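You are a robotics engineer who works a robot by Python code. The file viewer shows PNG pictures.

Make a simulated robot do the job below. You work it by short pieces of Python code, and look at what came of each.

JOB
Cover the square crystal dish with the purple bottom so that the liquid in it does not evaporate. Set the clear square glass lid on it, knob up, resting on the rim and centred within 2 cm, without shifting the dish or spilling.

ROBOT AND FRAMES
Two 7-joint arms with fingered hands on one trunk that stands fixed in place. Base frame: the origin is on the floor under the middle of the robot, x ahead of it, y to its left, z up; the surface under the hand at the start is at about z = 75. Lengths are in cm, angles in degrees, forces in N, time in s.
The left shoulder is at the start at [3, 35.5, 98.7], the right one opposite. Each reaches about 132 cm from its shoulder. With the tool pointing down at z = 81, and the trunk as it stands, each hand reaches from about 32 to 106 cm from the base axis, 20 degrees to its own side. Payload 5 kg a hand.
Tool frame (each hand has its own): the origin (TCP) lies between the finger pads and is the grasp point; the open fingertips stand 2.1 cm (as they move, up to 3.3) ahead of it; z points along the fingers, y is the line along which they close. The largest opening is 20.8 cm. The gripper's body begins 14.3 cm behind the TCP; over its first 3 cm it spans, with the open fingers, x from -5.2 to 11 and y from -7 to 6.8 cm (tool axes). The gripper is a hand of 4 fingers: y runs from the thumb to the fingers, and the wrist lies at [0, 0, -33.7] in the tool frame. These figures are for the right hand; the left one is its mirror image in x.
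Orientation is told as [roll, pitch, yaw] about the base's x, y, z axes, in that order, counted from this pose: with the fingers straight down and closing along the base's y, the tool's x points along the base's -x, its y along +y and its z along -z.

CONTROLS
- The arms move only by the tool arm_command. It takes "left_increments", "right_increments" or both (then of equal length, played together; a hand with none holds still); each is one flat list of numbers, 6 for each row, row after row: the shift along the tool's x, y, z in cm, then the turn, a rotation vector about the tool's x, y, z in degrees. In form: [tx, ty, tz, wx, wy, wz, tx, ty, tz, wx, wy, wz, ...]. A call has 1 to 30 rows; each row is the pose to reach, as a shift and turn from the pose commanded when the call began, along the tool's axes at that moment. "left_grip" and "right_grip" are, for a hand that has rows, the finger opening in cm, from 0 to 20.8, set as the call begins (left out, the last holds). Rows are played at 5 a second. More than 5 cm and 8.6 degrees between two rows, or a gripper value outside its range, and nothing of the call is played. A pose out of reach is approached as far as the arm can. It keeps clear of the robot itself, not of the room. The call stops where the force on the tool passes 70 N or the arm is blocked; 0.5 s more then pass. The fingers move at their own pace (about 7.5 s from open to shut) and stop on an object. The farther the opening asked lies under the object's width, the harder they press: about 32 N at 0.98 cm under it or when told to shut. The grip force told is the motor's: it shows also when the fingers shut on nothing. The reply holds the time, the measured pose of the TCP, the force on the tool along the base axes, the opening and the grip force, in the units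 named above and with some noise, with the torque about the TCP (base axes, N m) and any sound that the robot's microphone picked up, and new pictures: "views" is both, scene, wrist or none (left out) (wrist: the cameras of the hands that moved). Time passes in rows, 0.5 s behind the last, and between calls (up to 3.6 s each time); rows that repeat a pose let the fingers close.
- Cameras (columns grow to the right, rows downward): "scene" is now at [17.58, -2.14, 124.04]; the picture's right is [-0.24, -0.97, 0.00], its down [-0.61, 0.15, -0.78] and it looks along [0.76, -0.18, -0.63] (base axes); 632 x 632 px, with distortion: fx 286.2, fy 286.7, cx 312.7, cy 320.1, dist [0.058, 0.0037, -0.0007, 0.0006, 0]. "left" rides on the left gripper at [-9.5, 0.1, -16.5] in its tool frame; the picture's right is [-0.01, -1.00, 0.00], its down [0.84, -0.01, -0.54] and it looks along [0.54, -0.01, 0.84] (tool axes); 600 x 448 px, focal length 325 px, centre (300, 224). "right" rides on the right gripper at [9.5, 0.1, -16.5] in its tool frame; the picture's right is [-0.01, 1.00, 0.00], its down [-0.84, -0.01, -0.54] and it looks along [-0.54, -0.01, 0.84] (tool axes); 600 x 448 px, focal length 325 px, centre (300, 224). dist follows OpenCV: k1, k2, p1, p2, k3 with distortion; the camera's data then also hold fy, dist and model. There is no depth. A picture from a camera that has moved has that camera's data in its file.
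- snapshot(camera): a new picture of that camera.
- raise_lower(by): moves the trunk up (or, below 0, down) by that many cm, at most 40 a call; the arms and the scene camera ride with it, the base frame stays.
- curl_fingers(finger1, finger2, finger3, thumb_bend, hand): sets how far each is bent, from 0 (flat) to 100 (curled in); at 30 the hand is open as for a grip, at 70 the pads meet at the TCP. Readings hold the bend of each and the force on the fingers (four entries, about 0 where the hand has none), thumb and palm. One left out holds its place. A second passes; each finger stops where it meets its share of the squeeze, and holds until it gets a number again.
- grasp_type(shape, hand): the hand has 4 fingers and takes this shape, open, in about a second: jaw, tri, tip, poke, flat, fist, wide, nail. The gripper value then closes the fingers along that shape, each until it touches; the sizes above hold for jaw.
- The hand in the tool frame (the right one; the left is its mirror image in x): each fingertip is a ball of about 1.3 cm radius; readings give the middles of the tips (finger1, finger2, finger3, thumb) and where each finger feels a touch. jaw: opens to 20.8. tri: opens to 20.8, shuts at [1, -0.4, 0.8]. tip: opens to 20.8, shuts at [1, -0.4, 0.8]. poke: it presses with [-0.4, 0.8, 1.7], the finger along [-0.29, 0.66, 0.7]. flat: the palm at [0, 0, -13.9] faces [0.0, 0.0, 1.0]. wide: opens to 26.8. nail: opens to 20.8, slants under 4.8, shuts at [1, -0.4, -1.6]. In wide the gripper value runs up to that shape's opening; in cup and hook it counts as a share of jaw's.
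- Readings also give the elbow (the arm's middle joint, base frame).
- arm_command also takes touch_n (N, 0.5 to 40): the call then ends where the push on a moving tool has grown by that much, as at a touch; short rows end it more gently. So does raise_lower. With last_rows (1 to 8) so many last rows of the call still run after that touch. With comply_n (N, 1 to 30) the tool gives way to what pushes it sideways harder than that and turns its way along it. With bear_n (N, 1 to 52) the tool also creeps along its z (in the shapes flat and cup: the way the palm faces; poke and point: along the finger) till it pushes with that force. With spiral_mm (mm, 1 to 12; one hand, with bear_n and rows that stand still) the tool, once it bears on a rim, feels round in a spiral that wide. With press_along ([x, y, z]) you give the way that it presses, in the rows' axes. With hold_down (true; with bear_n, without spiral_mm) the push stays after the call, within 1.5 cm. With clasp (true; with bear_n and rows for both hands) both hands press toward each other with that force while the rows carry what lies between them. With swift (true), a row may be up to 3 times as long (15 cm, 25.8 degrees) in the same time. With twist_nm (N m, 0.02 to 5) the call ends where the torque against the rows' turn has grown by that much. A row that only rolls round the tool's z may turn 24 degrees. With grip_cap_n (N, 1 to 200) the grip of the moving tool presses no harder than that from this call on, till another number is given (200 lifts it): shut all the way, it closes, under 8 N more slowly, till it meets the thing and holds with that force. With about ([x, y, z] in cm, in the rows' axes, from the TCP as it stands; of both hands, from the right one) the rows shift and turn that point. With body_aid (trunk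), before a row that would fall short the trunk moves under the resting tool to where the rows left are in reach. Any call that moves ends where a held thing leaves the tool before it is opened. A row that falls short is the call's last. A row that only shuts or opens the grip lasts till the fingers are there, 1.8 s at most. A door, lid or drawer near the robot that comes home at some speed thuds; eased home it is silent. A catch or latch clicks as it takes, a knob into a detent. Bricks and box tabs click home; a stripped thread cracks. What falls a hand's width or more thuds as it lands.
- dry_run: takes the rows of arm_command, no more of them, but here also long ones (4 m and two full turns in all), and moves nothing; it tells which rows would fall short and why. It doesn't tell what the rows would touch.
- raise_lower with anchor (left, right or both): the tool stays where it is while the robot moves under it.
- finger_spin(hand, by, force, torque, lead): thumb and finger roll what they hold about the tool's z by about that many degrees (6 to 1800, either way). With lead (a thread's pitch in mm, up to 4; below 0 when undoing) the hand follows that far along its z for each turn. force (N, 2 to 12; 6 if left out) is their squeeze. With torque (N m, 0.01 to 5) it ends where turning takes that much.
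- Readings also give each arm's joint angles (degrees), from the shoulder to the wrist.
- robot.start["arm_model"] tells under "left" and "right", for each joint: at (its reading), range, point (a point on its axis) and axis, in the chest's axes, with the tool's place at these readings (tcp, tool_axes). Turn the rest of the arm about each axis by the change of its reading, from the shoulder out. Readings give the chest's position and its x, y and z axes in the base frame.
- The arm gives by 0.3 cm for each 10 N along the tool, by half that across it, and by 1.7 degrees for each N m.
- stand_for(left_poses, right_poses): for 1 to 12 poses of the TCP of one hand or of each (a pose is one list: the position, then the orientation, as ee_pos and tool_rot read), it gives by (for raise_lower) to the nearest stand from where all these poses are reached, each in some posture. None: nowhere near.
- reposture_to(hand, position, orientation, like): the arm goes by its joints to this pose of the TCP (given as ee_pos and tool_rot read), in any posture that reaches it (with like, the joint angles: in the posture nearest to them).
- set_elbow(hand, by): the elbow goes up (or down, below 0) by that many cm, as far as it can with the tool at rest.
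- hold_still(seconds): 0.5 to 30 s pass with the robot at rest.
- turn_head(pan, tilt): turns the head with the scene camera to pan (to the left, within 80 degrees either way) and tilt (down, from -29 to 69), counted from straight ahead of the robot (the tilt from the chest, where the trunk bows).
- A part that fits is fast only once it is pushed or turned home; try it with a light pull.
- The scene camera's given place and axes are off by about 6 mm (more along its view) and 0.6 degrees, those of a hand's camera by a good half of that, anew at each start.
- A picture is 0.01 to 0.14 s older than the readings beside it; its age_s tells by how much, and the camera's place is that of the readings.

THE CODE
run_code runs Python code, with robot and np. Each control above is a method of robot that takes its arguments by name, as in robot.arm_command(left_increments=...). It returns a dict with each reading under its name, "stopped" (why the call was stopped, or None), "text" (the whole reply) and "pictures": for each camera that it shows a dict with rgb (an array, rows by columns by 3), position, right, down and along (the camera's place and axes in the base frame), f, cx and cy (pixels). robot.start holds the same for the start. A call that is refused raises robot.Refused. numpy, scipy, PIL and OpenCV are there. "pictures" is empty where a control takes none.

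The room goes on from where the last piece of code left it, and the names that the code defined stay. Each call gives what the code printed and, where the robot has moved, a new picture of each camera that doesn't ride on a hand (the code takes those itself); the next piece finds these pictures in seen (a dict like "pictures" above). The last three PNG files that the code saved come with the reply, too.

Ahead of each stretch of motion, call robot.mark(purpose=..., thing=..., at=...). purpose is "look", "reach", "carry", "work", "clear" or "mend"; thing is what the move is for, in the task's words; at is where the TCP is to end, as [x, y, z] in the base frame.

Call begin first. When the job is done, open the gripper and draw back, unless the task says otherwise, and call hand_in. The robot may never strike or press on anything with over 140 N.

Request:
begin()

```text
The code runs in /workdir/runs/start0.
time: 0.0
left_ee_pos: [75.8, 17.72, 102.53]
left_tool_rot: [0.1, 0.0, -11.8]
left_ft_force: [0.9, -1.2, 0.3]
left_torque: [0.02, 0.01, 0.01]
left_opening: 20.78
left_finger_force: 0.0
left_shape: jaw
left_bend: [30.0, 30.0, 30.0, 30.0]
left_finger forces: [0.0, 0.1, 0.0, 0.1, 0.0, 0.0]
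left_fingertips: [[-2.85, 11.66, 0.73], [2.89, 11.7, 0.8], [2.94, -11.66, 0.77], [-2.92, -11.72, 0.81]]
left_joint angles: [114.3, 21.6, -80.8, 71.6, -74.9, 112.3, -47.1]
left_elbow: [47.92, 50.91, 117.56]
right_ee_pos: [77.55, -47.69, 101.71]
right_tool_rot: [0.0, 0.0, -12.0]
right_ft_force: [0.3, -1.2, -0.2]
right_torque: [0.02, 0.01, -0.01]
right_opening: 20.8
right_finger_force: 0.1
right_shape: jaw
right_bend: [30.0, 30.0, 30.0, 30.0]
right_finger forces: [0.1, 0.0, 0.0, 0.1, 0.1, 0.1]
right_fingertips: [[2.89, 11.63, 0.87], [-2.84, 11.62, 0.86], [-2.94, -11.5, 0.89], [2.89, -11.69, 0.76]]
right_joint angles: [115.5, 42.2, -84.6, 71.1, -79.7, 115.2, 133.9]
right_elbow: [40.01, -66.94, 114.76]
trunk travel left (down, up): [-36.6, 25.5]
chest position: [0.97, -0.05, 98.75]
chest axes: [[0.9992, 0.0, -0.0403], [0.0, 1.0, 0.0], [0.0403, 0.0, 0.9992]]
head pan, tilt: [-13.7, 38.9]
at 0 s; pictures: scene
```

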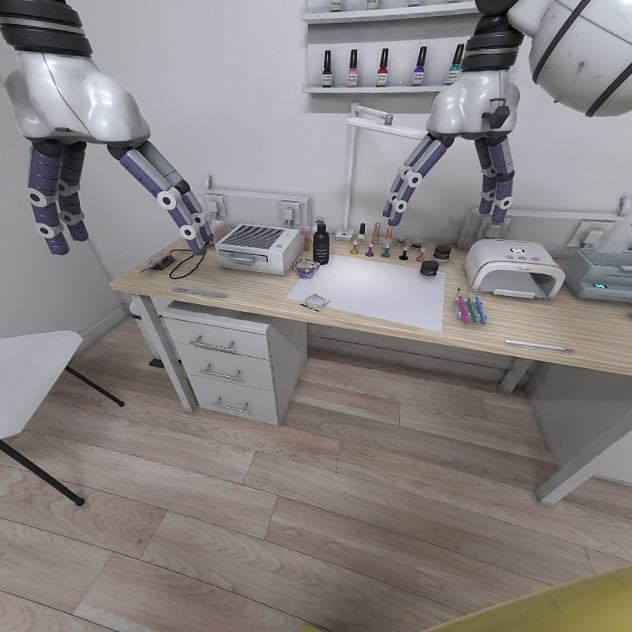

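```python
import numpy as np, cv2
from PIL import Image
print(robot.start.keys())
print(robot.start['arm_model'])
P={}
for c in ['scene','left','right']:
    r=robot.snapshot(camera=c)
    p=r['pictures'][c]; P[c]=p
    print(c,{k:v for k,v in p.items() if k!='rgb'})
im=Image.fromarray(P['scene']['rgb'])
im.crop((260,215,380,335)).resize((960,960),Image.LANCZOS).save('a.png')
Image.fromarray(P['left']['rgb']).save('l.png')
Image.fromarray(P['right']['rgb']).save('r.png')
```

```text
dict_keys(['stopped', 'text', 'time', 'left_ee_pos', 'left_tool_rot', 'left_ft_force', 'left_torque', 'left_opening', 'left_finger_force', 'left_shape', 'left_bend', 'left_finger forces', 'left_fingertips', 'left_joint angles', 'left_elbow', 'right_ee_pos', 'right_tool_rot', 'right_ft_force', 'right_torque', 'right_opening', 'right_finger_force', 'right_shape', 'right_bend', 'right_finger forces', 'right_fingertips', 'right_joint angles', 'right_elbow', 'trunk travel left (down, up)', 'chest position', 'chest axes', 'head pan, tilt', 'pictures', 'arm_model'])
{'left': {'at': [114.33, 21.61, -80.77, 71.63, -74.9, 112.35, -47.1], 'range': [[-66.0, 170.0], [-23.0, 147.0], [-147.0, 147.0], [2.0, 144.0], [-164.0, 164.0], [-115.0, 115.0], [-172.0, 172.0]], 'point': [[2.0, 26.86, 0.0], [2.0, 35.53, 0.0], [14.96, 41.16, 5.86], [46.16, 50.88, 20.62], [56.65, 41.9, 27.66], [73.24, 17.75, 40.5], [73.46, 17.75, 35.01]], 'axis': [[0.0, -1.0, 0.0], [-0.4119, 0.0, 0.9112], [-0.8472, -0.3682, -0.383], [0.4604, -0.1491, -0.8751], [-0.5187, 0.7548, -0.4015], [0.8155, 0.5778, 0.0328], [-0.0402, 0.0, 0.9992]], 'slides': [False, False, False, False, False, False, False], 'tcp': [74.6, 17.75, 6.82], 'tool_axes': [[-0.9781, 0.2046, -0.0394], [0.2044, 0.9789, 0.0082], [0.0402, 0.0, -0.9992]]}, 'right': {'at': [115.5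, 42.22, -84.59, 71.11, -79.66, 115.16, 133.9], 'range': [[-66.0, 170.0], [-23.0, 147.0], [-147.0, 147.0], [2.0, 144.0], [-164.0, 164.0], [-115.0, 115.0], [-172.0, 172.0]], 'point': [[2.0, -26.86, 0.0], [2.0, -35.53, 0.0], [12.22, -45.81, 4.87], [38.16, -67.03, 17.63], [51.12, -63.06, 25.17], [75.09, -47.7, 39.76], [75.31, -47.7, 34.26]], 'axis': [[0.0, -1.0, 0.0], [0.4304, 0.0, -0.9026], [0.6685, -0.6719, 0.3188], [-0.4857, -0.0698, 0.8713], [0.7493, 0.4801, 0.4561], [-0.5301, 0.8477, -0.0215], [0.0407, 0.0002, -0.9992]], 'slides': [False, False, False, False, False, False, False], 'tcp': [76.46, -47.7, 6.07], 'tool_axes': [[-0.9779, 0.2055, -0.0398], [0.2053, 0.9787, 0.0085], [0.0407, 0.0002, -0.9992]]}}
scene {'position': array([ 17.58,  -2.14, 124.04]), 'right': array([-0.2371, -0.9715,  0.    ]), 'down': array([-0.6102,  0.1489, -0.7781]), 'along': array([ 0.756 , -0.1845, -0.6281]), 'f': 286.2, 'cx': 312.7, 'cy': 320.1, 'fy': 286.7, 'dist': array([ 0.058 ,  0.0037, -0.0007,  0.0006,  0.    ]), 'model': 'radial', 'age_s': 0.023}
left {'position': array([ 85.18,  15.92, 119.12]), 'right': array([-1.902e-01, -9.817e-01,  3.000e-04]), 'down': array([-0.8274,  0.1605,  0.5382]), 'along': array([-0.5285,  0.1022, -0.8428]), 'f': 324.7, 'cx': 300.0, 'cy': 224.0, 'age_s': 0.028}
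right {'position': array([ 68.46, -45.51, 118.39]), 'right': array([ 0.2204,  0.9754, -0.0019]), 'down': array([ 0.8212, -0.1845,  0.54  ]), 'along': array([ 0.5264, -0.1205, -0.8417]), 'f': 324.7, 'cx': 300.0, 'cy': 224.0, 'age_s': 0.019}
at 0 s; pictures: a.png, l.png, r.png
```

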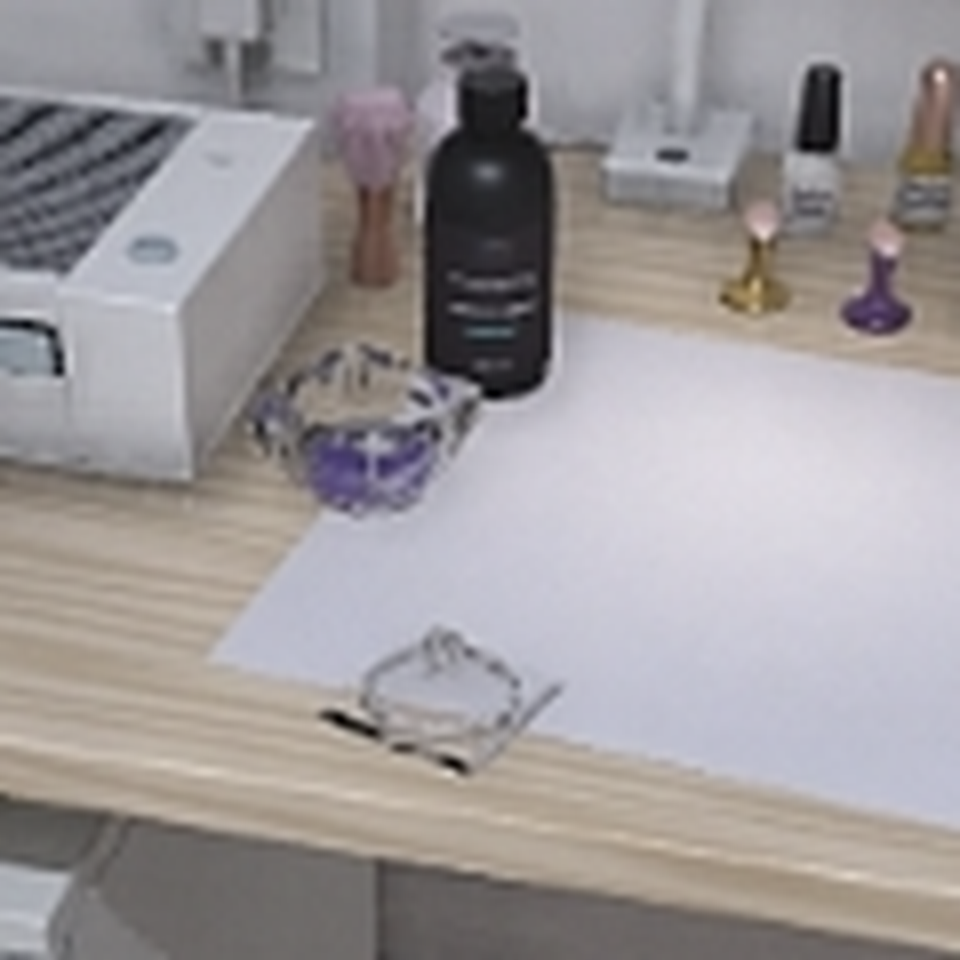

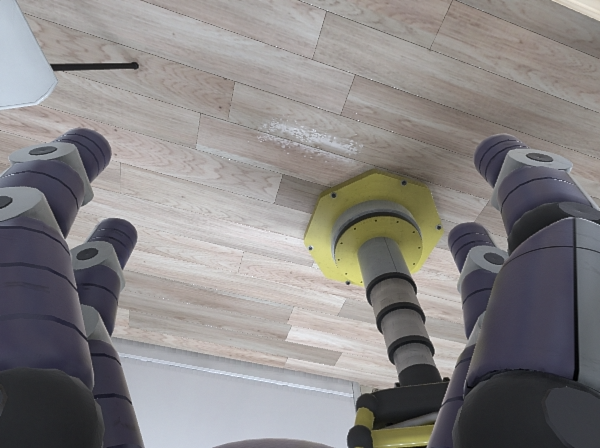

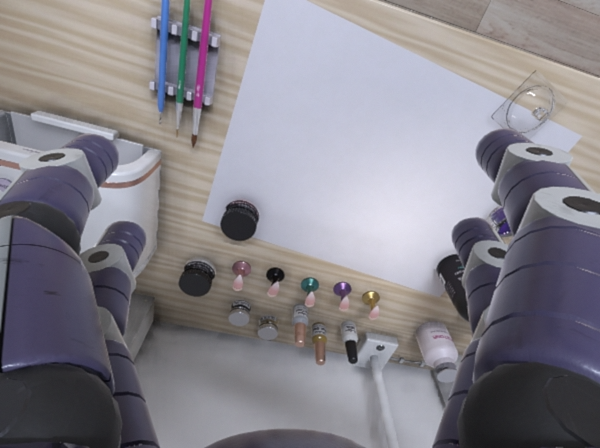

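```python
def ray(p,u,v):
    if 'dist' in p:
        K=np.array([[p['f'],0,p['cx']],[0,p['fy'],p['cy']],[0,0,1]])
        x,y=cv2.undistortPoints(np.array([[[u,v]]],float),K,np.array(p['dist'],float))[0,0]
    else:
        x=(u-p['cx'])/p['f']; y=(v-p['cy'])/p['f']
    d=np.array(p['along'])+x*np.array(p['right'])+y*np.array(p['down'])
    return np.array(p['position']),d/np.linalg.norm(d)
def onz(p,u,v,z):
    o,d=ray(p,u,v); return o+d*(z-o[2])/d[2]
def proj(p,X):
    X=np.atleast_2d(X)-np.array(p['position'])
    c=np.stack([X@p['right'],X@p['down'],X@p['along']],1)
    if 'dist' in p:
        K=np.array([[p['f'],0,p['cx']],[0,p['fy'],p['cy']],[0,0,1]])
        return cv2.projectPoints(c.astype(float),np.zeros(3),np.zeros(3),K,np.array(p['dist'],float))[0][:,0]
    return np.stack([p['cx']+p['f']*c[:,0]/c[:,2],p['cy']+p['f']*c[:,1]/c[:,2]],1)
def tri(obs):
    A=np.zeros((3,3));b=np.zeros(3);R=[]
    for p,u,v in obs:
        o,d=ray(p,u,v);M=np.eye(3)-np.outer(d,d);A+=M;b+=M@o;R.append((o,M))
    X=np.linalg.solve(A,b)
    return X,[np.linalg.norm(M@(X-o)) for o,M in R]
def avg(cam,n=8):
    ps=[robot.snapshot(camera=cam)['pictures'][cam] for i in range(n)]
    p=dict(ps[-1]); p['rgb']=np.mean([q['rgb'].astype(float) for q in ps],0).round().astype(np.uint8)
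    for k in ['position','right','down','along']: p[k]=np.mean([q[k] for q in ps],0)
    return p
from PIL import ImageDraw
def crop(p,box,s,name,pts=None,grid=10,lines=None):
    im=Image.fromarray(p['rgb']).crop(box); im=im.resize((im.width*s,im.height*s),Image.BICUBIC)
    d=ImageDraw.Draw(im)
    T=lambda u,v:((u-box[0]+.5)*s,(v-box[1]+.5)*s)
    for u in range((box[0]//grid+1)*grid,box[2],grid):
        x,_=T(u,0); d.line([(x,0),(x,8)],fill='red'); d.text((x+2,8),str(u),fill='red')
    for v in range((box[1]//grid+1)*grid,box[3],grid):
        _,y=T(0,v); d.line([(0,y),(8,y)],fill='red'); d.text((10,y-4),str(v),fill='red')
    if pts is not None:
        for u,v in pts:
            x,y=T(u,v); d.ellipse([x-2,y-2,x+2,y+2],fill='red')
    if lines is not None:
        for L in lines:
            d.line([T(*q) for q in L],fill='lime')
    im.save(name)
S0=avg('scene');R0=avg('right')
crop(S0,(285,248,340,318),14,'a.png',grid=5)
crop(R0,(480,60,590,150),10,'b.png')
crop(R0,(440,180,560,280),8,'c.png')
```

```text
at 0 s; pictures: a.png, b.png, c.png
```

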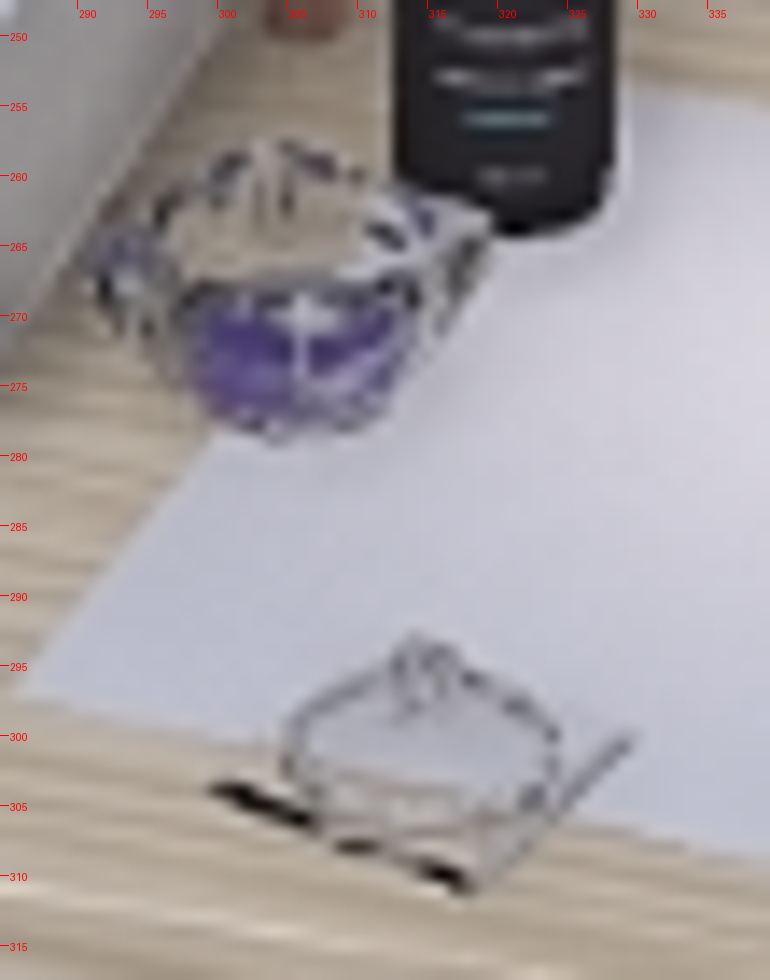

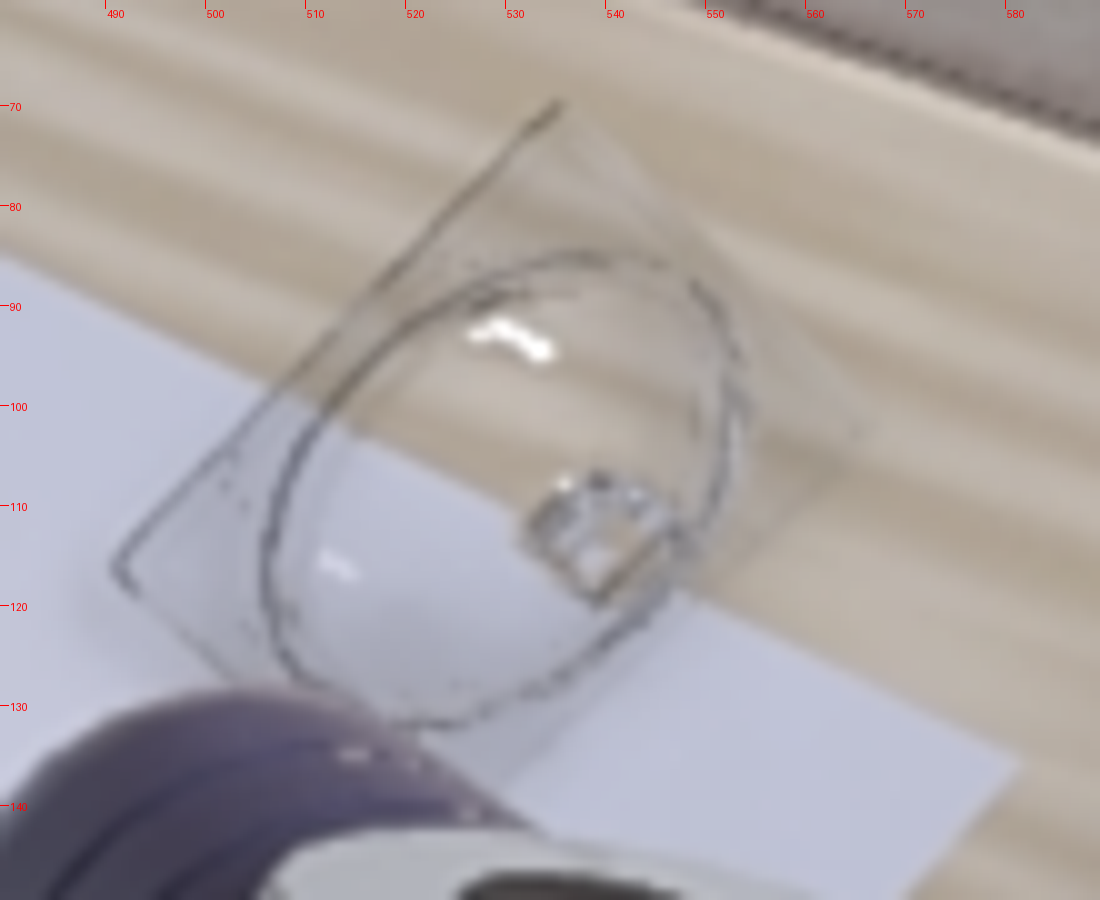

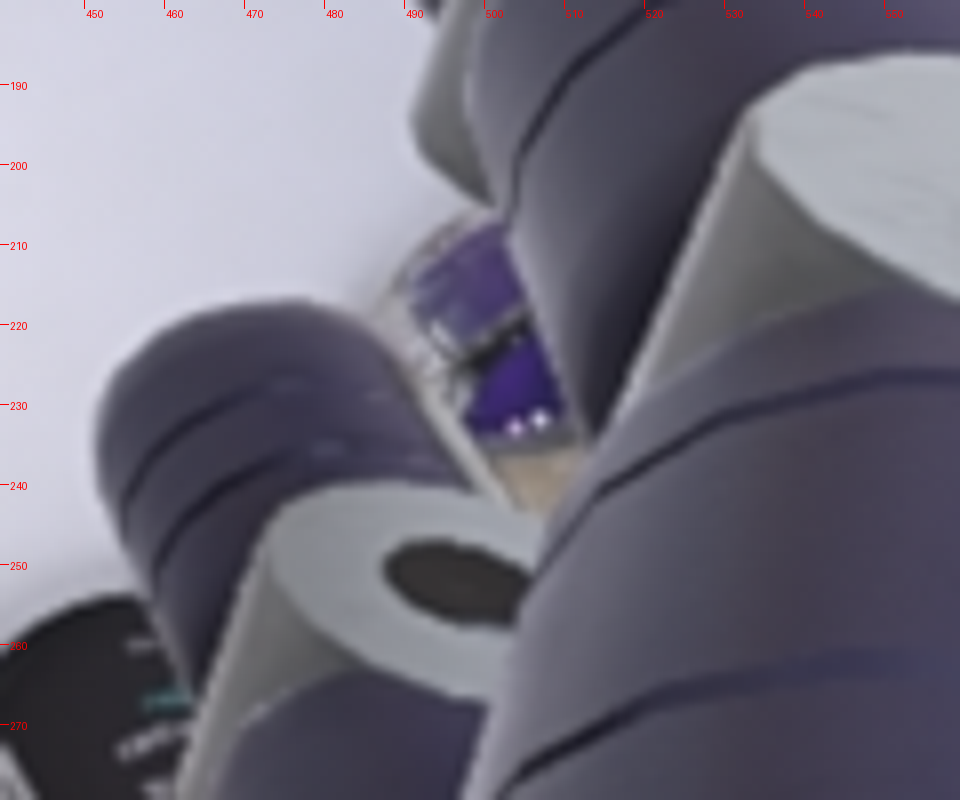

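```python
np.set_printoptions(precision=2,suppress=True)
print('mat corner',tri([(S0,286,297),(R0,581.5,136)]))
print('mat far right',tri([(S0,445,273),(R0,203,221)]))
print('lid near right',tri([(S0,318.3,311),(R0,535.5,69.5)]))
print('lid far right',tri([(S0,329.7,300),(R0,491,116)]))
print('lid near left',tri([(S0,299.5,303.7),(R0,567,103)]))
print('knob',tri([(S0,314.7,294.7),(R0,540,113.5)]))
for z in [75,75.5]:
    print(z,[onz(R0,*q,z) for q in [(535.5,69.5),(491,116),(567,103)]],[onz(S0,*q,z) for q in [(318.3,311),(329.7,300),(299.5,303.7)]])
for z in [78,79,80]:
    print(z,[onz(S0,*q,z) for q in [(290.5,265),(304,257.5),(320,262.5),(306,271)]])
print(onz(S0,305,279,75),onz(S0,320.5,264.5,75),onz(S0,284,275,75),onz(S0,301,251,75))
crop(S0,(200,190,480,350),4,'a.png',grid=20)
```

```text
mat corner (array([ 90.24, -11.35,  74.54]), [np.float64(0.1679969165978066), np.float64(0.16799691659779917)])
mat far right (array([ 92.26, -67.16,  73.84]), [np.float64(0.07365954418559618), np.float64(0.07365954418559185)])
lid near right (array([ 80.06, -19.  ,  75.14]), [np.float64(0.021702979998890162), np.float64(0.021702979998908637)])
lid far right (array([ 84.67, -23.71,  75.03]), [np.float64(0.032764640035665205), np.float64(0.032764640035684856)])
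lid near left (array([ 85.01, -14.52,  75.08]), [np.float64(0.12315969823289026), np.float64(0.12315969823288642)])
knob (array([ 84.76, -19.14,  77.56]), [np.float64(0.004915605160431742), np.float64(0.004915605160405024)])
75 [array([ 80.12, -18.9 ,  75.  ]), array([ 84.71, -23.67,  75.  ]), array([ 85.14, -14.34,  75.  ])] [array([ 80.22, -19.06,  75.  ]), array([ 84.67, -23.74,  75.  ]), array([ 84.96, -14.59,  75.  ])]
75.5 [array([ 79.98, -19.2 ,  75.5 ]), array([ 84.52, -23.92,  75.5 ]), array([ 84.95, -14.7 ,  75.5 ])] [array([ 79.58, -18.89,  75.5 ]), array([ 83.98, -23.52,  75.5 ]), array([ 84.27, -14.47,  75.5 ])]
78 [array([103.25, -15.39,  78.  ]), array([107.5 , -20.95,  78.  ]), array([102.62, -25.44,  78.  ]), array([ 98.09, -19.55,  78.  ])]
79 [array([101.39, -15.1 ,  79.  ]), array([105.55, -20.54,  79.  ]), array([100.77, -24.94,  79.  ]), array([ 96.34, -19.17,  79.  ])]
80 [array([ 99.53, -14.82,  80.  ]), array([103.6 , -20.13,  80.  ]), array([ 98.93, -24.43,  80.  ]), array([ 94.59, -18.79,  80.  ])]
[ 98.22 -19.19  75.  ] [106.66 -26.75  75.  ] [102.44 -12.86  75.  ] [118.95 -22.21  75.  ]
at 0 s; pictures: a.png
```

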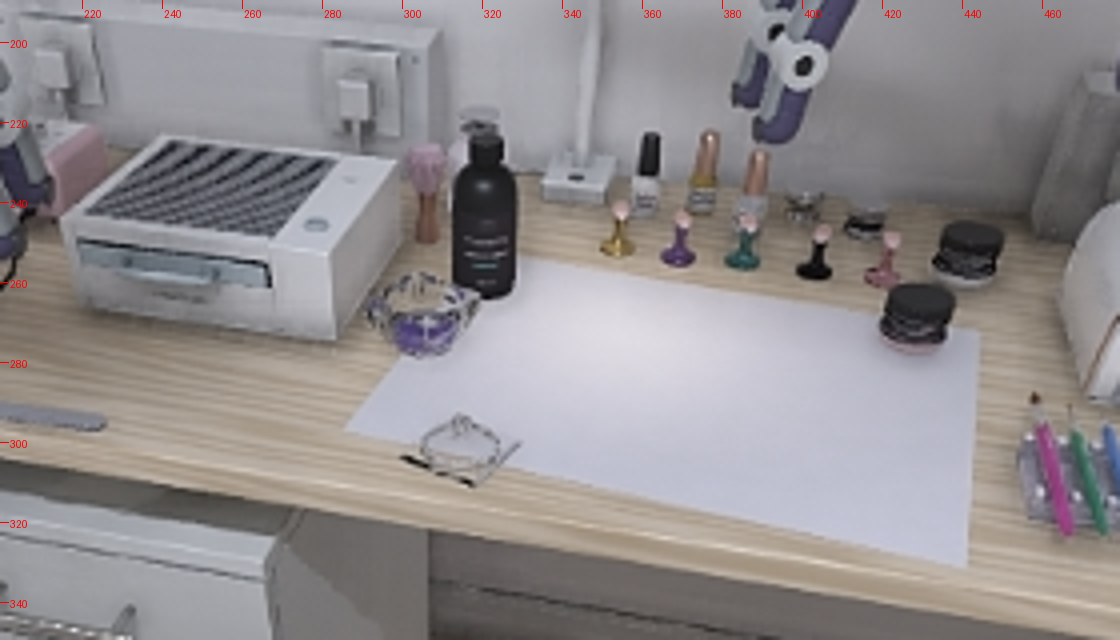

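```python
from scipy.spatial.transform import Rotation as Rot
R00=np.diag([-1.,1,-1])
def Rm(rpy): return Rot.from_euler('xyz',rpy,degrees=True).as_matrix()@R00
def rpy_of(R): return Rot.from_matrix(R@R00).as_euler('xyz',degrees=True)
def rows_to(p0,R0_,poses):
    out=[]
    for p,R in poses:
        out+=list(R0_.T@(np.array(p)-p0))+list(Rot.from_matrix(R0_.T@R).as_rotvec(degrees=True))
    return [float(x) for x in out]
p0=np.array(robot.start['right_ee_pos']);Rs=Rm(robot.start['right_tool_rot'])
for yaw in [-47,43]:
    for pitch in [0,-10,-15,-20,-30]:
        o=[0,pitch,yaw]
        r=robot.stand_for(right_poses=[[85,-19,78]+o,[101.5,-20,82]+o,[101.5,-20,87]+o])
        print(o,Rm(o)[:,2],r['text'])
print('bottle top',onz(S0,321,224.5,88),onz(S0,321,224.5,87),onz(S0,321,224.5,89))
print('box top',[onz(S0,282.5,252.5,z) for z in (82,83,84)])
```

```text
[0, 0, -47] [ 0.  0. -1.] by: None
[0, -10, -47] [ 0.12 -0.13 -0.98] by: None
[0, -15, -47] [ 0.18 -0.19 -0.97] by: None
[0, -20, -47] [ 0.23 -0.25 -0.94] by: None
[0, -30, -47] [ 0.34 -0.37 -0.87] by: 0.0
[0, 0, 43] [ 0.  0. -1.] by: None
[0, -10, 43] [ 0.13  0.12 -0.98] by: None
[0, -15, 43] [ 0.19  0.18 -0.97] by: None
[0, -20, 43] [ 0.25  0.23 -0.94] by: 0.0
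[0, -30, 43] [ 0.37  0.34 -0.87] by: 0.0
bottle top [110.11 -27.6   88.  ] [112.68 -28.3   87.  ] [107.54 -26.89  89.  ]
box top [array([104.81, -13.21,  82.  ]), array([102.73, -12.95,  83.  ]), array([100.66, -12.69,  84.  ])]
at 0 s; pictures: scene
```

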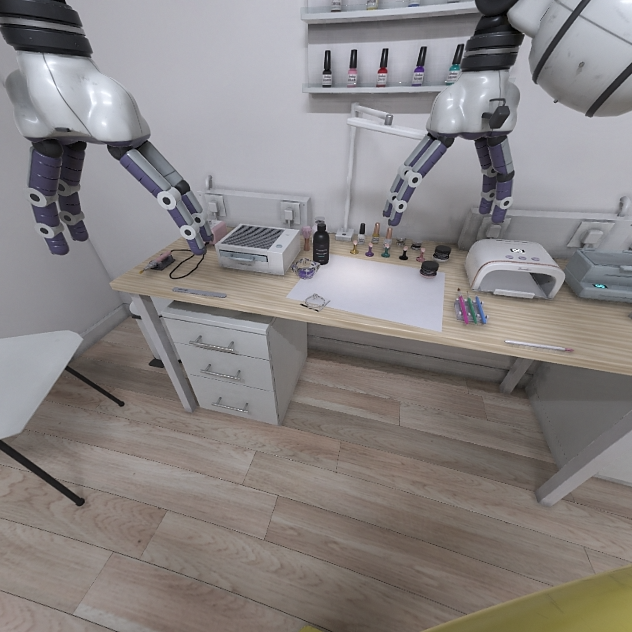

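```python
for yaw in [-47,43]:
    for pitch in [-15,-20,-25,-30,-35]:
        o=[0,pitch,yaw];R=Rm(o)
        poses=[([83,-20,87],R),([85,-19,77.5],R),([85,-19,85],R),([102,-20.5,86],R),([102,-20.5,81.5],R),([103.5,-21,84],R)]
        r=robot.dry_run(right_increments=rows_to(p0,Rs,poses))
        print(o,r['text'])
```

```text
[0, -15, -47] right hand would fall short: row 1, 2, 3 (row 1: joint 3, 7 at its end (1 is at the shoulder); short by 2.3 cm and 4.0 degrees; the last pose is in reach with the trunk moved by 5.0 cm; with body_aid the robot looks for a place from which the rows are in reach)
right fingertips at the last pose, as now bent (base frame): [[110.3, -11.1, 82.5], [114.1, -15.2, 84.0], [97.2, -31.1, 84.0], [93.2, -27.0, 82.5]]
[0, -20, -47] right hand would fall short: row 1, 2, 3, 4 (row 1: joint 3, 7 at its end (1 is at the shoulder); short by 4.5 cm and 7.0 degrees; another posture of the arm reaches the last pose; with body_aid the robot looks for a place from which the rows are in reach)
right fingertips at the last pose, as now bent (base frame): [[110.4, -11.2, 82.2], [114.1, -15.2, 84.2], [97.2, -31.1, 84.2], [93.3, -27.1, 82.3]]
[0, -25, -47] right hand would fall short: row 1, 2, 3, 4 (row 1: joint 3, 7 at its end (1 is at the shoulder); short by 6.7 cm and 10.0 degrees; another posture of the arm reaches the last pose; with body_aid the robot looks for a place from which the rows are in reach)
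right fingertips at the last pose, as now bent (base frame): [[110.5, -11.4, 82.0], [114.1, -15.2, 84.5], [97.1, -31.1, 84.5], [93.4, -27.3, 82.1]]
[0, -30, -47] right hand would fall short: row 1, 2, 3, 4, 5 (row 1: joint 3, 7 at its end (1 is at the shoulder); short by 8.0 cm and 13.0 degrees; another posture of the arm reaches the last pose; with body_aid the robot looks for a place from which the rows are in reach)
right fingertips at the last pose, as now bent (base frame): [[110.6, -11.5, 81.9], [114.0, -15.2, 84.8], [97.1, -31.0, 84.7], [93.6, -27.4, 81.9]]
[0, -35, -47] right hand would fall short: row 1, 2, 3, 4, 5, 6 (row 1: joint 3, 7 at its end (1 is at the shoulder); short by 10.0 cm and 16.0 degrees; another posture of the arm reaches the last pose; with body_aid the robot looks for a place from which the rows are in reach)
right fingertips at the last pose, as now bent (base frame): [[110.7, -11.6, 81.7], [114.0, -15.1, 85.0], [97.1, -31.0, 85.0], [93.7, -27.5, 81.8]]
[0, -15, 43] every row is in reach
right fingertips at the last pose, as now bent (base frame): [[93.7, -14.2, 82.5], [97.8, -10.4, 84.0], [113.7, -27.3, 84.0], [109.7, -31.2, 82.6]]
[0, -20, 43] every row is in reach
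right fingertips at the last pose, as now bent (base frame): [[93.9, -14.1, 82.2], [97.8, -10.4, 84.2], [113.7, -27.3, 84.2], [109.8, -31.2, 82.3]]
[0, -25, 43] every row is in reach
right fingertips at the last pose, as now bent (base frame): [[94.0, -14.0, 82.0], [97.8, -10.4, 84.5], [113.7, -27.3, 84.5], [109.9, -31.0, 82.1]]
[0, -30, 43] every row is in reach
right fingertips at the last pose, as now bent (base frame): [[94.1, -13.9, 81.8], [97.8, -10.4, 84.7], [113.6, -27.4, 84.8], [110.0, -30.9, 81.9]]
[0, -35, 43] every row is in reach
right fingertips at the last pose, as now bent (base frame): [[94.3, -13.7, 81.7], [97.7, -10.5, 85.0], [113.6, -27.4, 85.0], [110.1, -30.8, 81.8]]
at 0 s; pictures: scene
```

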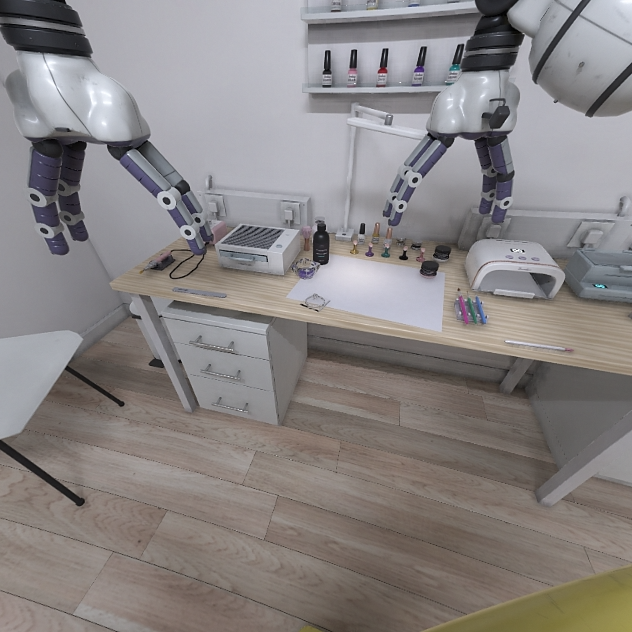

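```python
robot.mark(purpose="reach",thing="clear square glass lid",at=[83.5,-20.5,86])
r=robot.grasp_type(shape='tip',hand='right')
print(r['text'])
last=r
R1=avg('right',4);S1=avg('scene',4)
Image.fromarray(R1['rgb']).save('r.png')
crop(S1,(360,40,560,250),4,'a.png',grid=20)
```

```text
time: 0.9
left_ee_pos: [75.81, 17.73, 102.52]
left_tool_rot: [0.1, 0.0, -11.8]
left_ft_force: [-0.1, -0.6, 0.4]
left_torque: [-0.02, 0.02, 0.01]
left_opening: 20.78
left_finger_force: 0.1
left_shape: jaw
left_bend: [30.0, 30.0, 30.0, 30.0]
left_finger forces: [0.1, 0.0, 0.0, 0.0, 0.0, 0.0]
left_fingertips: [[-2.85, 11.66, 0.73], [2.89, 11.7, 0.8], [2.94, -11.66, 0.77], [-2.92, -11.72, 0.81]]
left_joint angles: [114.3, 21.6, -80.8, 71.6, -74.9, 112.4, -47.1]
left_elbow: [47.92, 50.91, 117.56]
right_ee_pos: [77.56, -47.69, 101.71]
right_tool_rot: [0.0, 0.0, -12.0]
right_ft_force: [-0.1, 0.1, 0.0]
right_torque: [0.01, 0.01, 0.05]
right_opening: 20.8
right_finger_force: 0.0
right_shape: tip
right_bend: [30.0, 30.0, 30.0, 30.0]
right_finger forces: [0.1, 0.0, 0.0, 0.0, 0.1, 0.0]
right_fingertips: [[2.89, 11.63, 0.87], [-2.84, 11.62, 0.86], [-2.94, -11.5, 0.89], [2.89, -11.69, 0.76]]
right_joint angles: [115.5, 42.2, -84.6, 71.1, -79.7, 115.2, 133.9]
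right_elbow: [40.01, -66.94, 114.76]
trunk travel left (down, up): [-36.6, 25.5]
chest position: [0.97, -0.05, 98.75]
chest axes: [[0.9992, 0.0, -0.0403], [0.0, 1.0, 0.0], [0.0403, 0.0, 0.9992]]
head pan, tilt: [-13.7, 38.9]
at 1 s; pictures: scene, r.png, a.png
```

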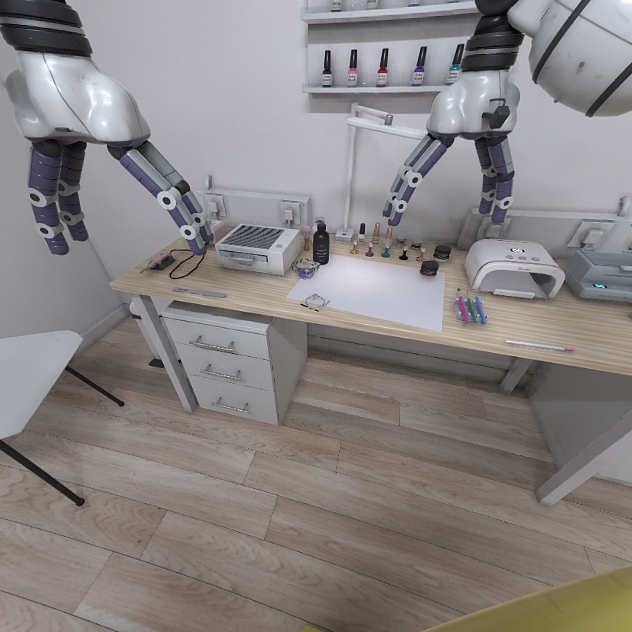

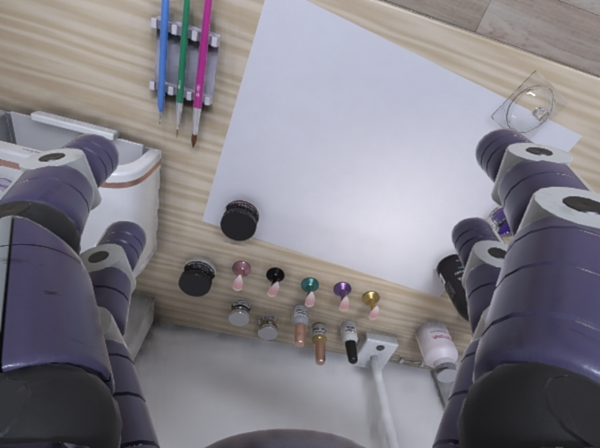

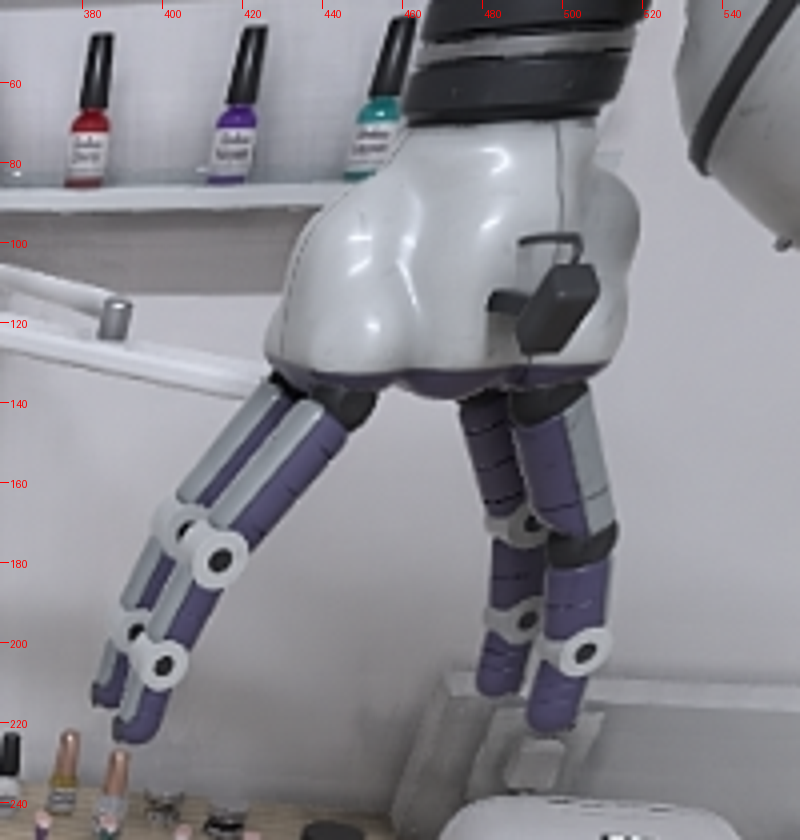

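```python
crop(S1,(330,85,450,165),9,'a.png',grid=10)
crop(S1,(300,85,560,345),4,'b.png',grid=20)
```

```text
at 1 s; pictures: a.png, b.png
```

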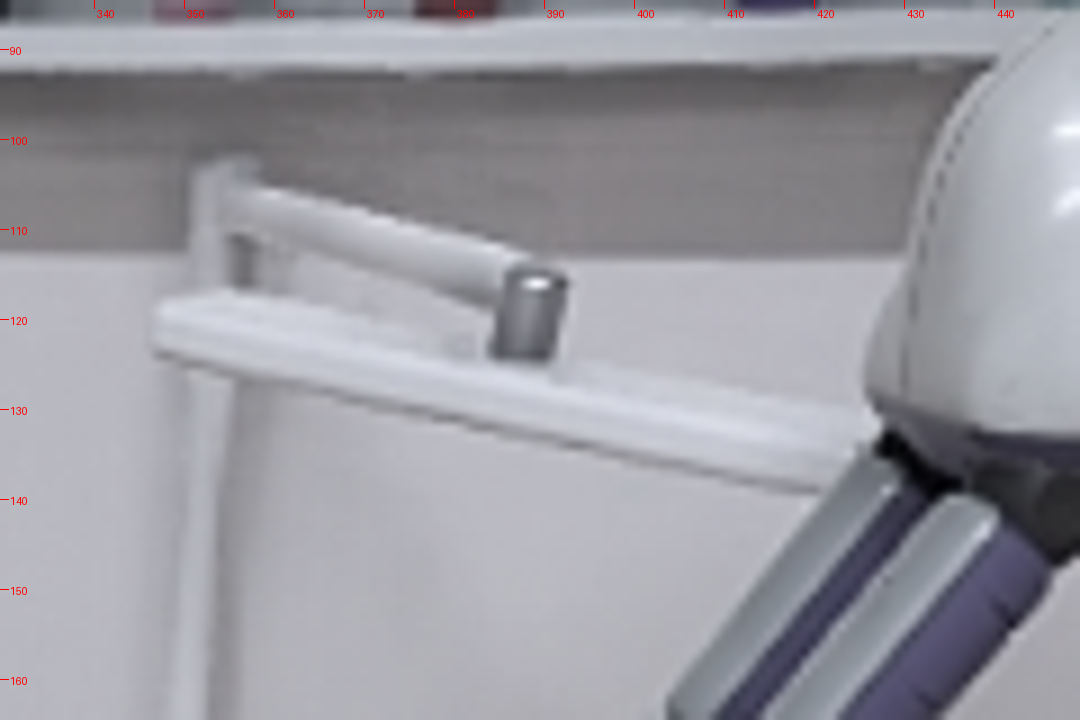

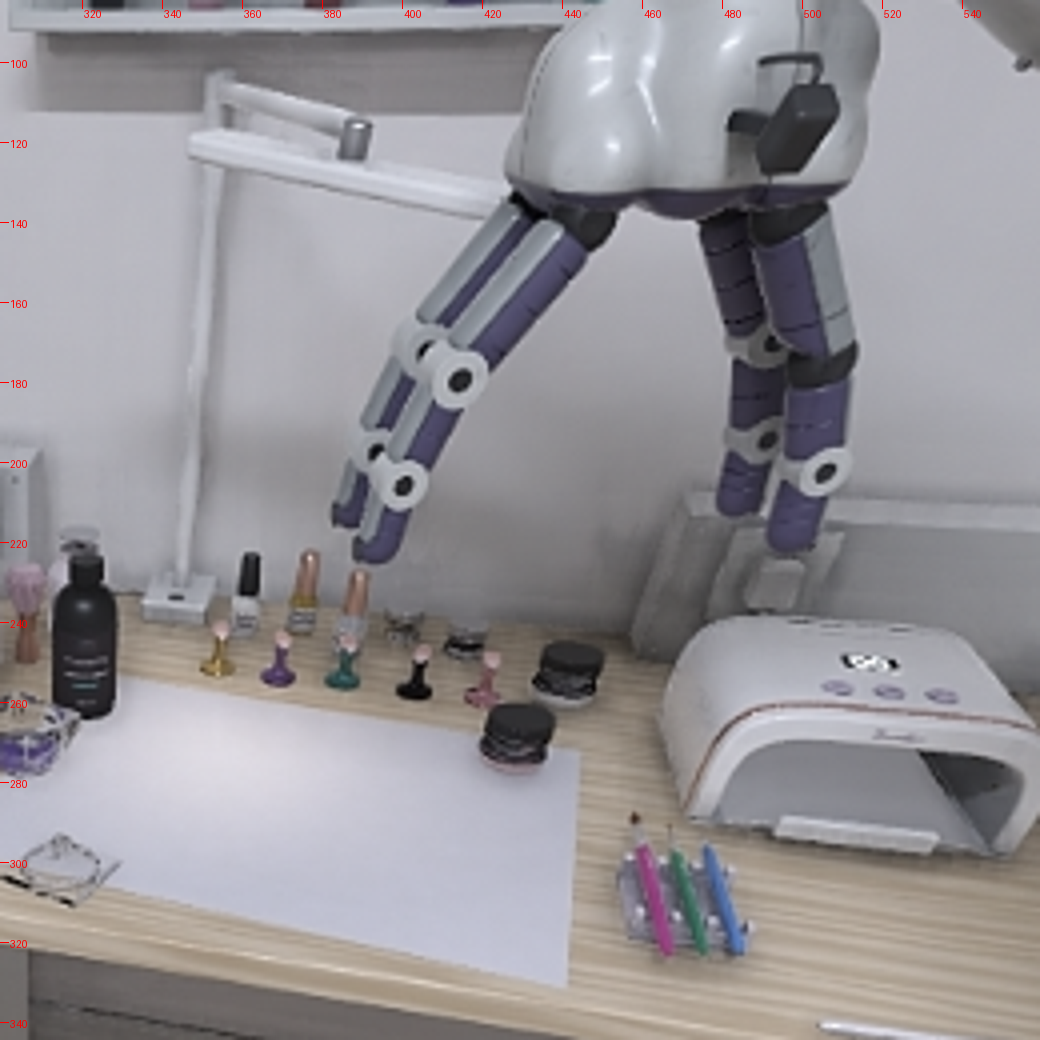

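```python
print('pole foot',tri([(S1,345,230),(R1,377,364)]))
for nm,q in [('arm root',(354,107)),('arm end',(388.5,116)),('bar left',(347,121)),('bar right',(422,137.5)),('bar mid',(387,125))]:
    o,d=ray(S1,*q)
    print(nm,[o+d*(x-o[0])/d[0] for x in (90,95,100,105,110,120)])
print('bright',onz(S1,365,275,75),onz(R1,380,205,75))
for q in [(286,297),(330,254),(445,273),(441,331)]: print(onz(S1,*q,75))
# direction of bar if horizontal
o,d1=ray(S1,347,123.5);o,d2=ray(S1,420,139.3)
n=np.cross(d1,d2);h=np.cross(n,[0,0,1]);print(h/np.linalg.norm(h))
o,d1=ray(S1,358,105);o,d2=ray(S1,387,112.3)
n=np.cross(d1,d2);h=np.cross(n,[0,0,1]);print(h/np.linalg.norm(h))
g=cv2.GaussianBlur(R1['rgb'].astype(float),(0,0),2)[:,:,0]
Image.fromarray(cv2.applyColorMap(np.clip((g-180)*4,0,255).astype(np.uint8),cv2.COLORMAP_JET)[:,:,::-1]).save('a.png')
g=cv2.GaussianBlur(S1['rgb'].astype(float),(0,0),1)[:,:,0]
q=dict(S1);q['rgb']=cv2.applyColorMap(np.clip((g-180)*5,0,255).astype(np.uint8),cv2.COLORMAP_JET)[:,:,::-1].copy()
crop(q,(270,230,470,350),5,'b.png',grid=20)
```

```text
pole foot (array([130.79, -43.64,  77.11]), [np.float64(0.5217584798586368), np.float64(0.5217584798586516)])
arm root [array([ 90.  , -28.76, 119.76]), array([ 95.  , -30.59, 119.46]), array([100.  , -32.43, 119.17]), array([105.  , -34.27, 118.87]), array([110.  , -36.11, 118.57]), array([120.  , -39.78, 117.98])]
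arm end [array([ 90.  , -36.92, 118.03]), array([ 95.  , -39.32, 117.62]), array([100.  , -41.72, 117.21]), array([105.  , -44.12, 116.79]), array([110.  , -46.53, 116.38]), array([120.  , -51.33, 115.55])]
bar left [array([ 90.  , -27.41, 117.48]), array([ 95.  , -29.16, 117.03]), array([100.  , -30.9 , 116.57]), array([105.  , -32.65, 116.12]), array([110.  , -34.39, 115.67]), array([120.  , -37.88, 114.76])]
bar right [array([ 90.  , -46.2 , 113.76]), array([ 95.  , -49.24, 113.05]), array([100.  , -52.28, 112.34]), array([105.  , -55.32, 111.63]), array([110.  , -58.36, 110.92]), array([120.  , -64.45, 109.5 ])]
bar mid [array([ 90.  , -36.88, 116.47]), array([ 95.  , -39.28, 115.95]), array([100.  , -41.67, 115.43]), array([105.  , -44.07, 114.91]), array([110.  , -46.47, 114.38]), array([120.  , -51.27, 113.34])]
bright [ 95.89 -39.41  75.  ] [ 94.92 -39.02  75.  ]
[ 89.31 -11.33  75.  ]
[113.8  -32.39  75.  ]
[ 90.48 -65.72  75.  ]
[ 64.42 -47.57  75.  ]
[ 0.99  0.14 -0.  ]
[ 0.99 -0.11  0.  ]
at 1 s; pictures: a.png, b.png
```

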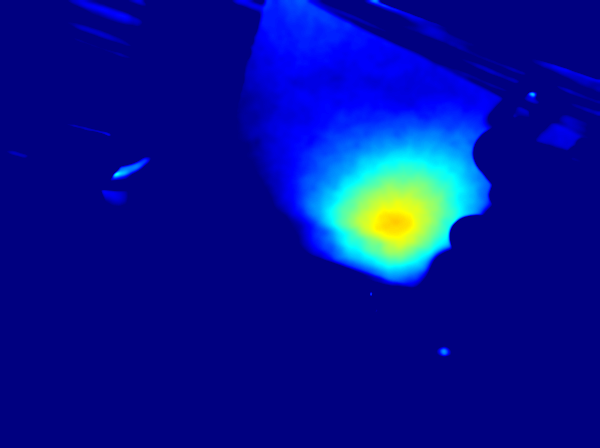

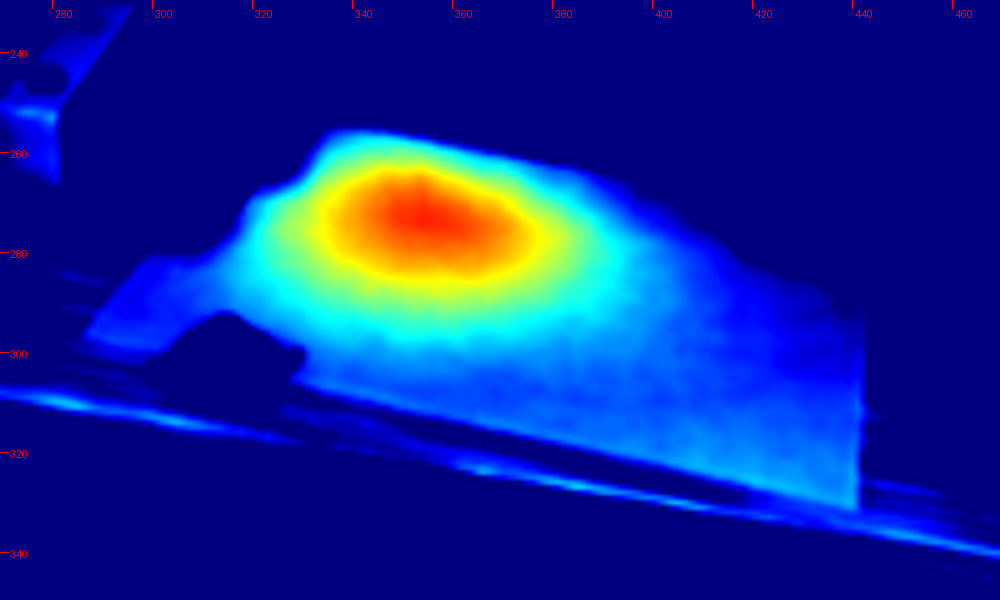

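```python
p0=np.array(last['right_ee_pos']);Rs=Rm(last['right_tool_rot'])
def test(o,lidz=77.5):
    R=Rm(o)
    mid=Rm([0,o[1]/2,(o[2]-12)/2])
    poses=[([74,-32,95],mid),([84,-19,86],R),([85,-19,lidz],R),([85,-19,85],R),([101,-20,86],R),([101,-20,81.5],R),([102.5,-21,84],R),([97,-17,92],R)]
    r=robot.dry_run(right_increments=rows_to(p0,Rs,poses))
    print(o,'wrist',np.array([101,-20,82])-33.7*R[:,2],r['text'].split('\n')[0])
for o in [[0,10,133],[0,15,133],[0,20,133],[0,25,133],[0,30,133],[0,-10,-42],[0,-15,-42],[0,-20,-42],[0,-15,-35],[0,-20,-35],[0,-8,43],[0,-10,43],[0,-12,43]]: test(o)
```

```text
[0, 10, 133] wrist [ 97.01 -15.72 115.19] right hand would fall short: row 7 (row 7: joint 4 at its end (1 is at the shoulder); short by 1.6 cm and 0.0 degrees; another posture of the arm reaches the last pose; with body_aid the robot looks for a place from which the rows are in reach)
[0, 15, 133] wrist [ 95.05 -13.62 114.55] every row is in reach
[0, 20, 133] wrist [ 93.14 -11.57 113.67] every row is in reach
[0, 25, 133] wrist [ 91.29  -9.58 112.54] every row is in reach
[0, 30, 133] wrist [ 89.51  -7.68 111.19] every row is in reach
[0, -10, -42] wrist [ 96.65 -16.08 115.19] every row is in reach
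[0, -15, -42] wrist [ 94.52 -14.16 114.55] right hand would fall short: row 3, 4 (row 3: joint 3, 7 at its end (1 is at the shoulder); short by 6.6 cm and 1.0 degrees; another posture of the arm reaches the last pose; with body_aid the robot looks for a place from which the rows are in reach)
[0, -20, -42] wrist [ 92.43 -12.29 113.67] right hand would fall short: row 2, 3, 4 (row 2: joint 3, 7 at its end (1 is at the shoulder); short by 3.4 cm and 4.0 degrees; another posture of the arm reaches the last pose; with body_aid the robot looks for a place from which the rows are in reach)
[0, -15, -35] wrist [ 93.86 -15.   114.55] every row is in reach
[0, -20, -35] wrist [ 91.56 -13.39 113.67] right hand would fall short: row 3 (row 3: joint 3, 7 at its end (1 is at the shoulder); short by 5.5 cm and 1.0 degrees; another posture of the arm reaches the last pose; with body_aid the robot looks for a place from which the rows are in reach)
[0, -8, 43] wrist [ 97.57 -23.2  115.37] right hand would fall short: row 7 (row 7: the arm is stretched; short by 0.5 cm and 0.0 degrees; another posture of the arm reaches the last pose; with body_aid the robot looks for a place from which the rows are in reach)
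[0, -10, 43] wrist [ 96.72 -23.99 115.19] every row is in reach
[0, -12, 43] wrist [ 95.88 -24.78 114.96] every row is in reach
at 1 s; pictures: scene
```

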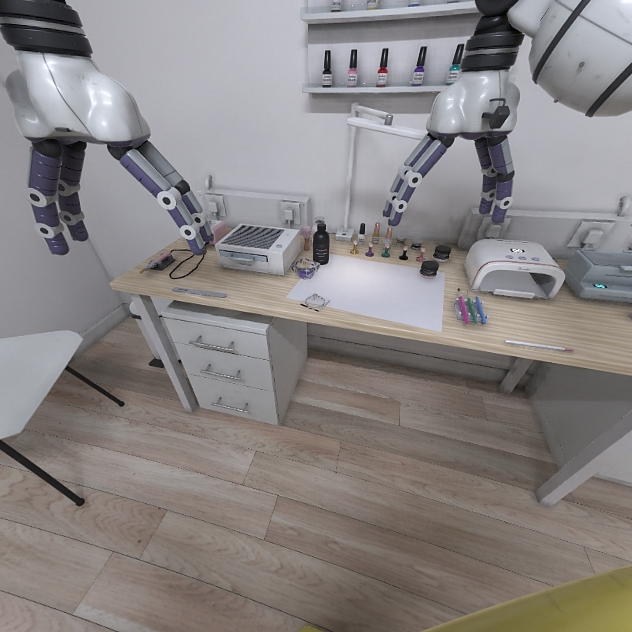

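```python
from scipy.interpolate import CubicSpline
from scipy.spatial.transform import Slerp
cmd_p=np.array([77.55,-47.69,101.71]);cmd_R=Rm([0,0,-12.0])
def path(wps,Rend,n,ease=True):
    pts=np.array([cmd_p]+[np.array(w,float) for w in wps])
    s=np.r_[0,np.cumsum(np.linalg.norm(np.diff(pts,axis=0),axis=1)+1e-6)];s/=s[-1]
    cs=CubicSpline(s,pts,bc_type='natural')
    sl=Slerp([0,1],Rot.from_matrix([cmd_R,Rend]))
    t=np.arange(1,n+1)/n
    u=np.clip(0.5-0.5*np.cos(np.pi*t),0,1) if ease else t
    return [(cs(a),sl(a).as_matrix()) for a in u]
def show(r):
    print('\n'.join(l for l in r['text'].split('\n') if not l.startswith('left')))
def go(poses,**kw):
    global cmd_p,cmd_R,last
    r=robot.arm_command(right_increments=rows_to(cmd_p,cmd_R,poses),**kw)
    last=r
    if r['stopped'] is None: cmd_p,cmd_R=np.array(poses[-1][0]),poses[-1][1]
    else: cmd_p,cmd_R=np.array(r['right_ee_pos']),Rm(r['right_tool_rot'])
    show(r);return r
def dry(poses): 
    t=robot.dry_run(right_increments=rows_to(cmd_p,cmd_R,poses))['text'];print(t);return 'every row' in t
ps=path([[75.5,-38,99],[77,-27,95]],Rm([0,0,-12]),14)
if dry(ps):
    go(ps,right_grip=4.5)
    R2=avg('right',4)
    Image.fromarray(R2['rgb']).save('r.png')
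```

```text
every row is in reach
right fingertips at the last pose, as now bent (base frame): [[76.6, -15.1, 94.2], [82.3, -16.3, 94.2], [77.5, -39.0, 94.2], [71.8, -37.9, 94.3]]
time: 4.2
right_ee_pos: [77.04, -27.04, 95.07]
right_tool_rot: [-0.1, 0.0, -12.0]
right_ft_force: [-0.1, 0.1, -0.9]
right_torque: [0.0, 0.02, -0.03]
right_opening: 4.36
right_finger_force: 0.1
right_shape: tip
right_bend: [62.0, 62.0, 62.0, 61.0]
right_finger forces: [0.0, 0.0, 0.1, 0.0, 0.0, 0.0]
right_fingertips: [[2.88, 3.4, 0.85], [-2.85, 3.4, 0.81], [-2.82, -3.48, 0.83], [2.92, -3.4, 0.77]]
right_joint angles: [120.5, 31.2, -99.8, 78.9, -67.4, 99.7, 149.5]
right_elbow: [43.28, -58.85, 119.72]
right joints allow a turn about the tool's z of: [20.0, -320.0]
trunk travel left (down, up): [-36.6, 25.5]
chest position: [0.98, -0.05, 98.73]
chest axes: [[0.9992, 0.0, -0.0404], [0.0, 1.0, 0.0], [0.0404, 0.0, 0.9992]]
head pan, tilt: [-13.7, 38.9]
at 4 s; pictures: scene, r.png
```

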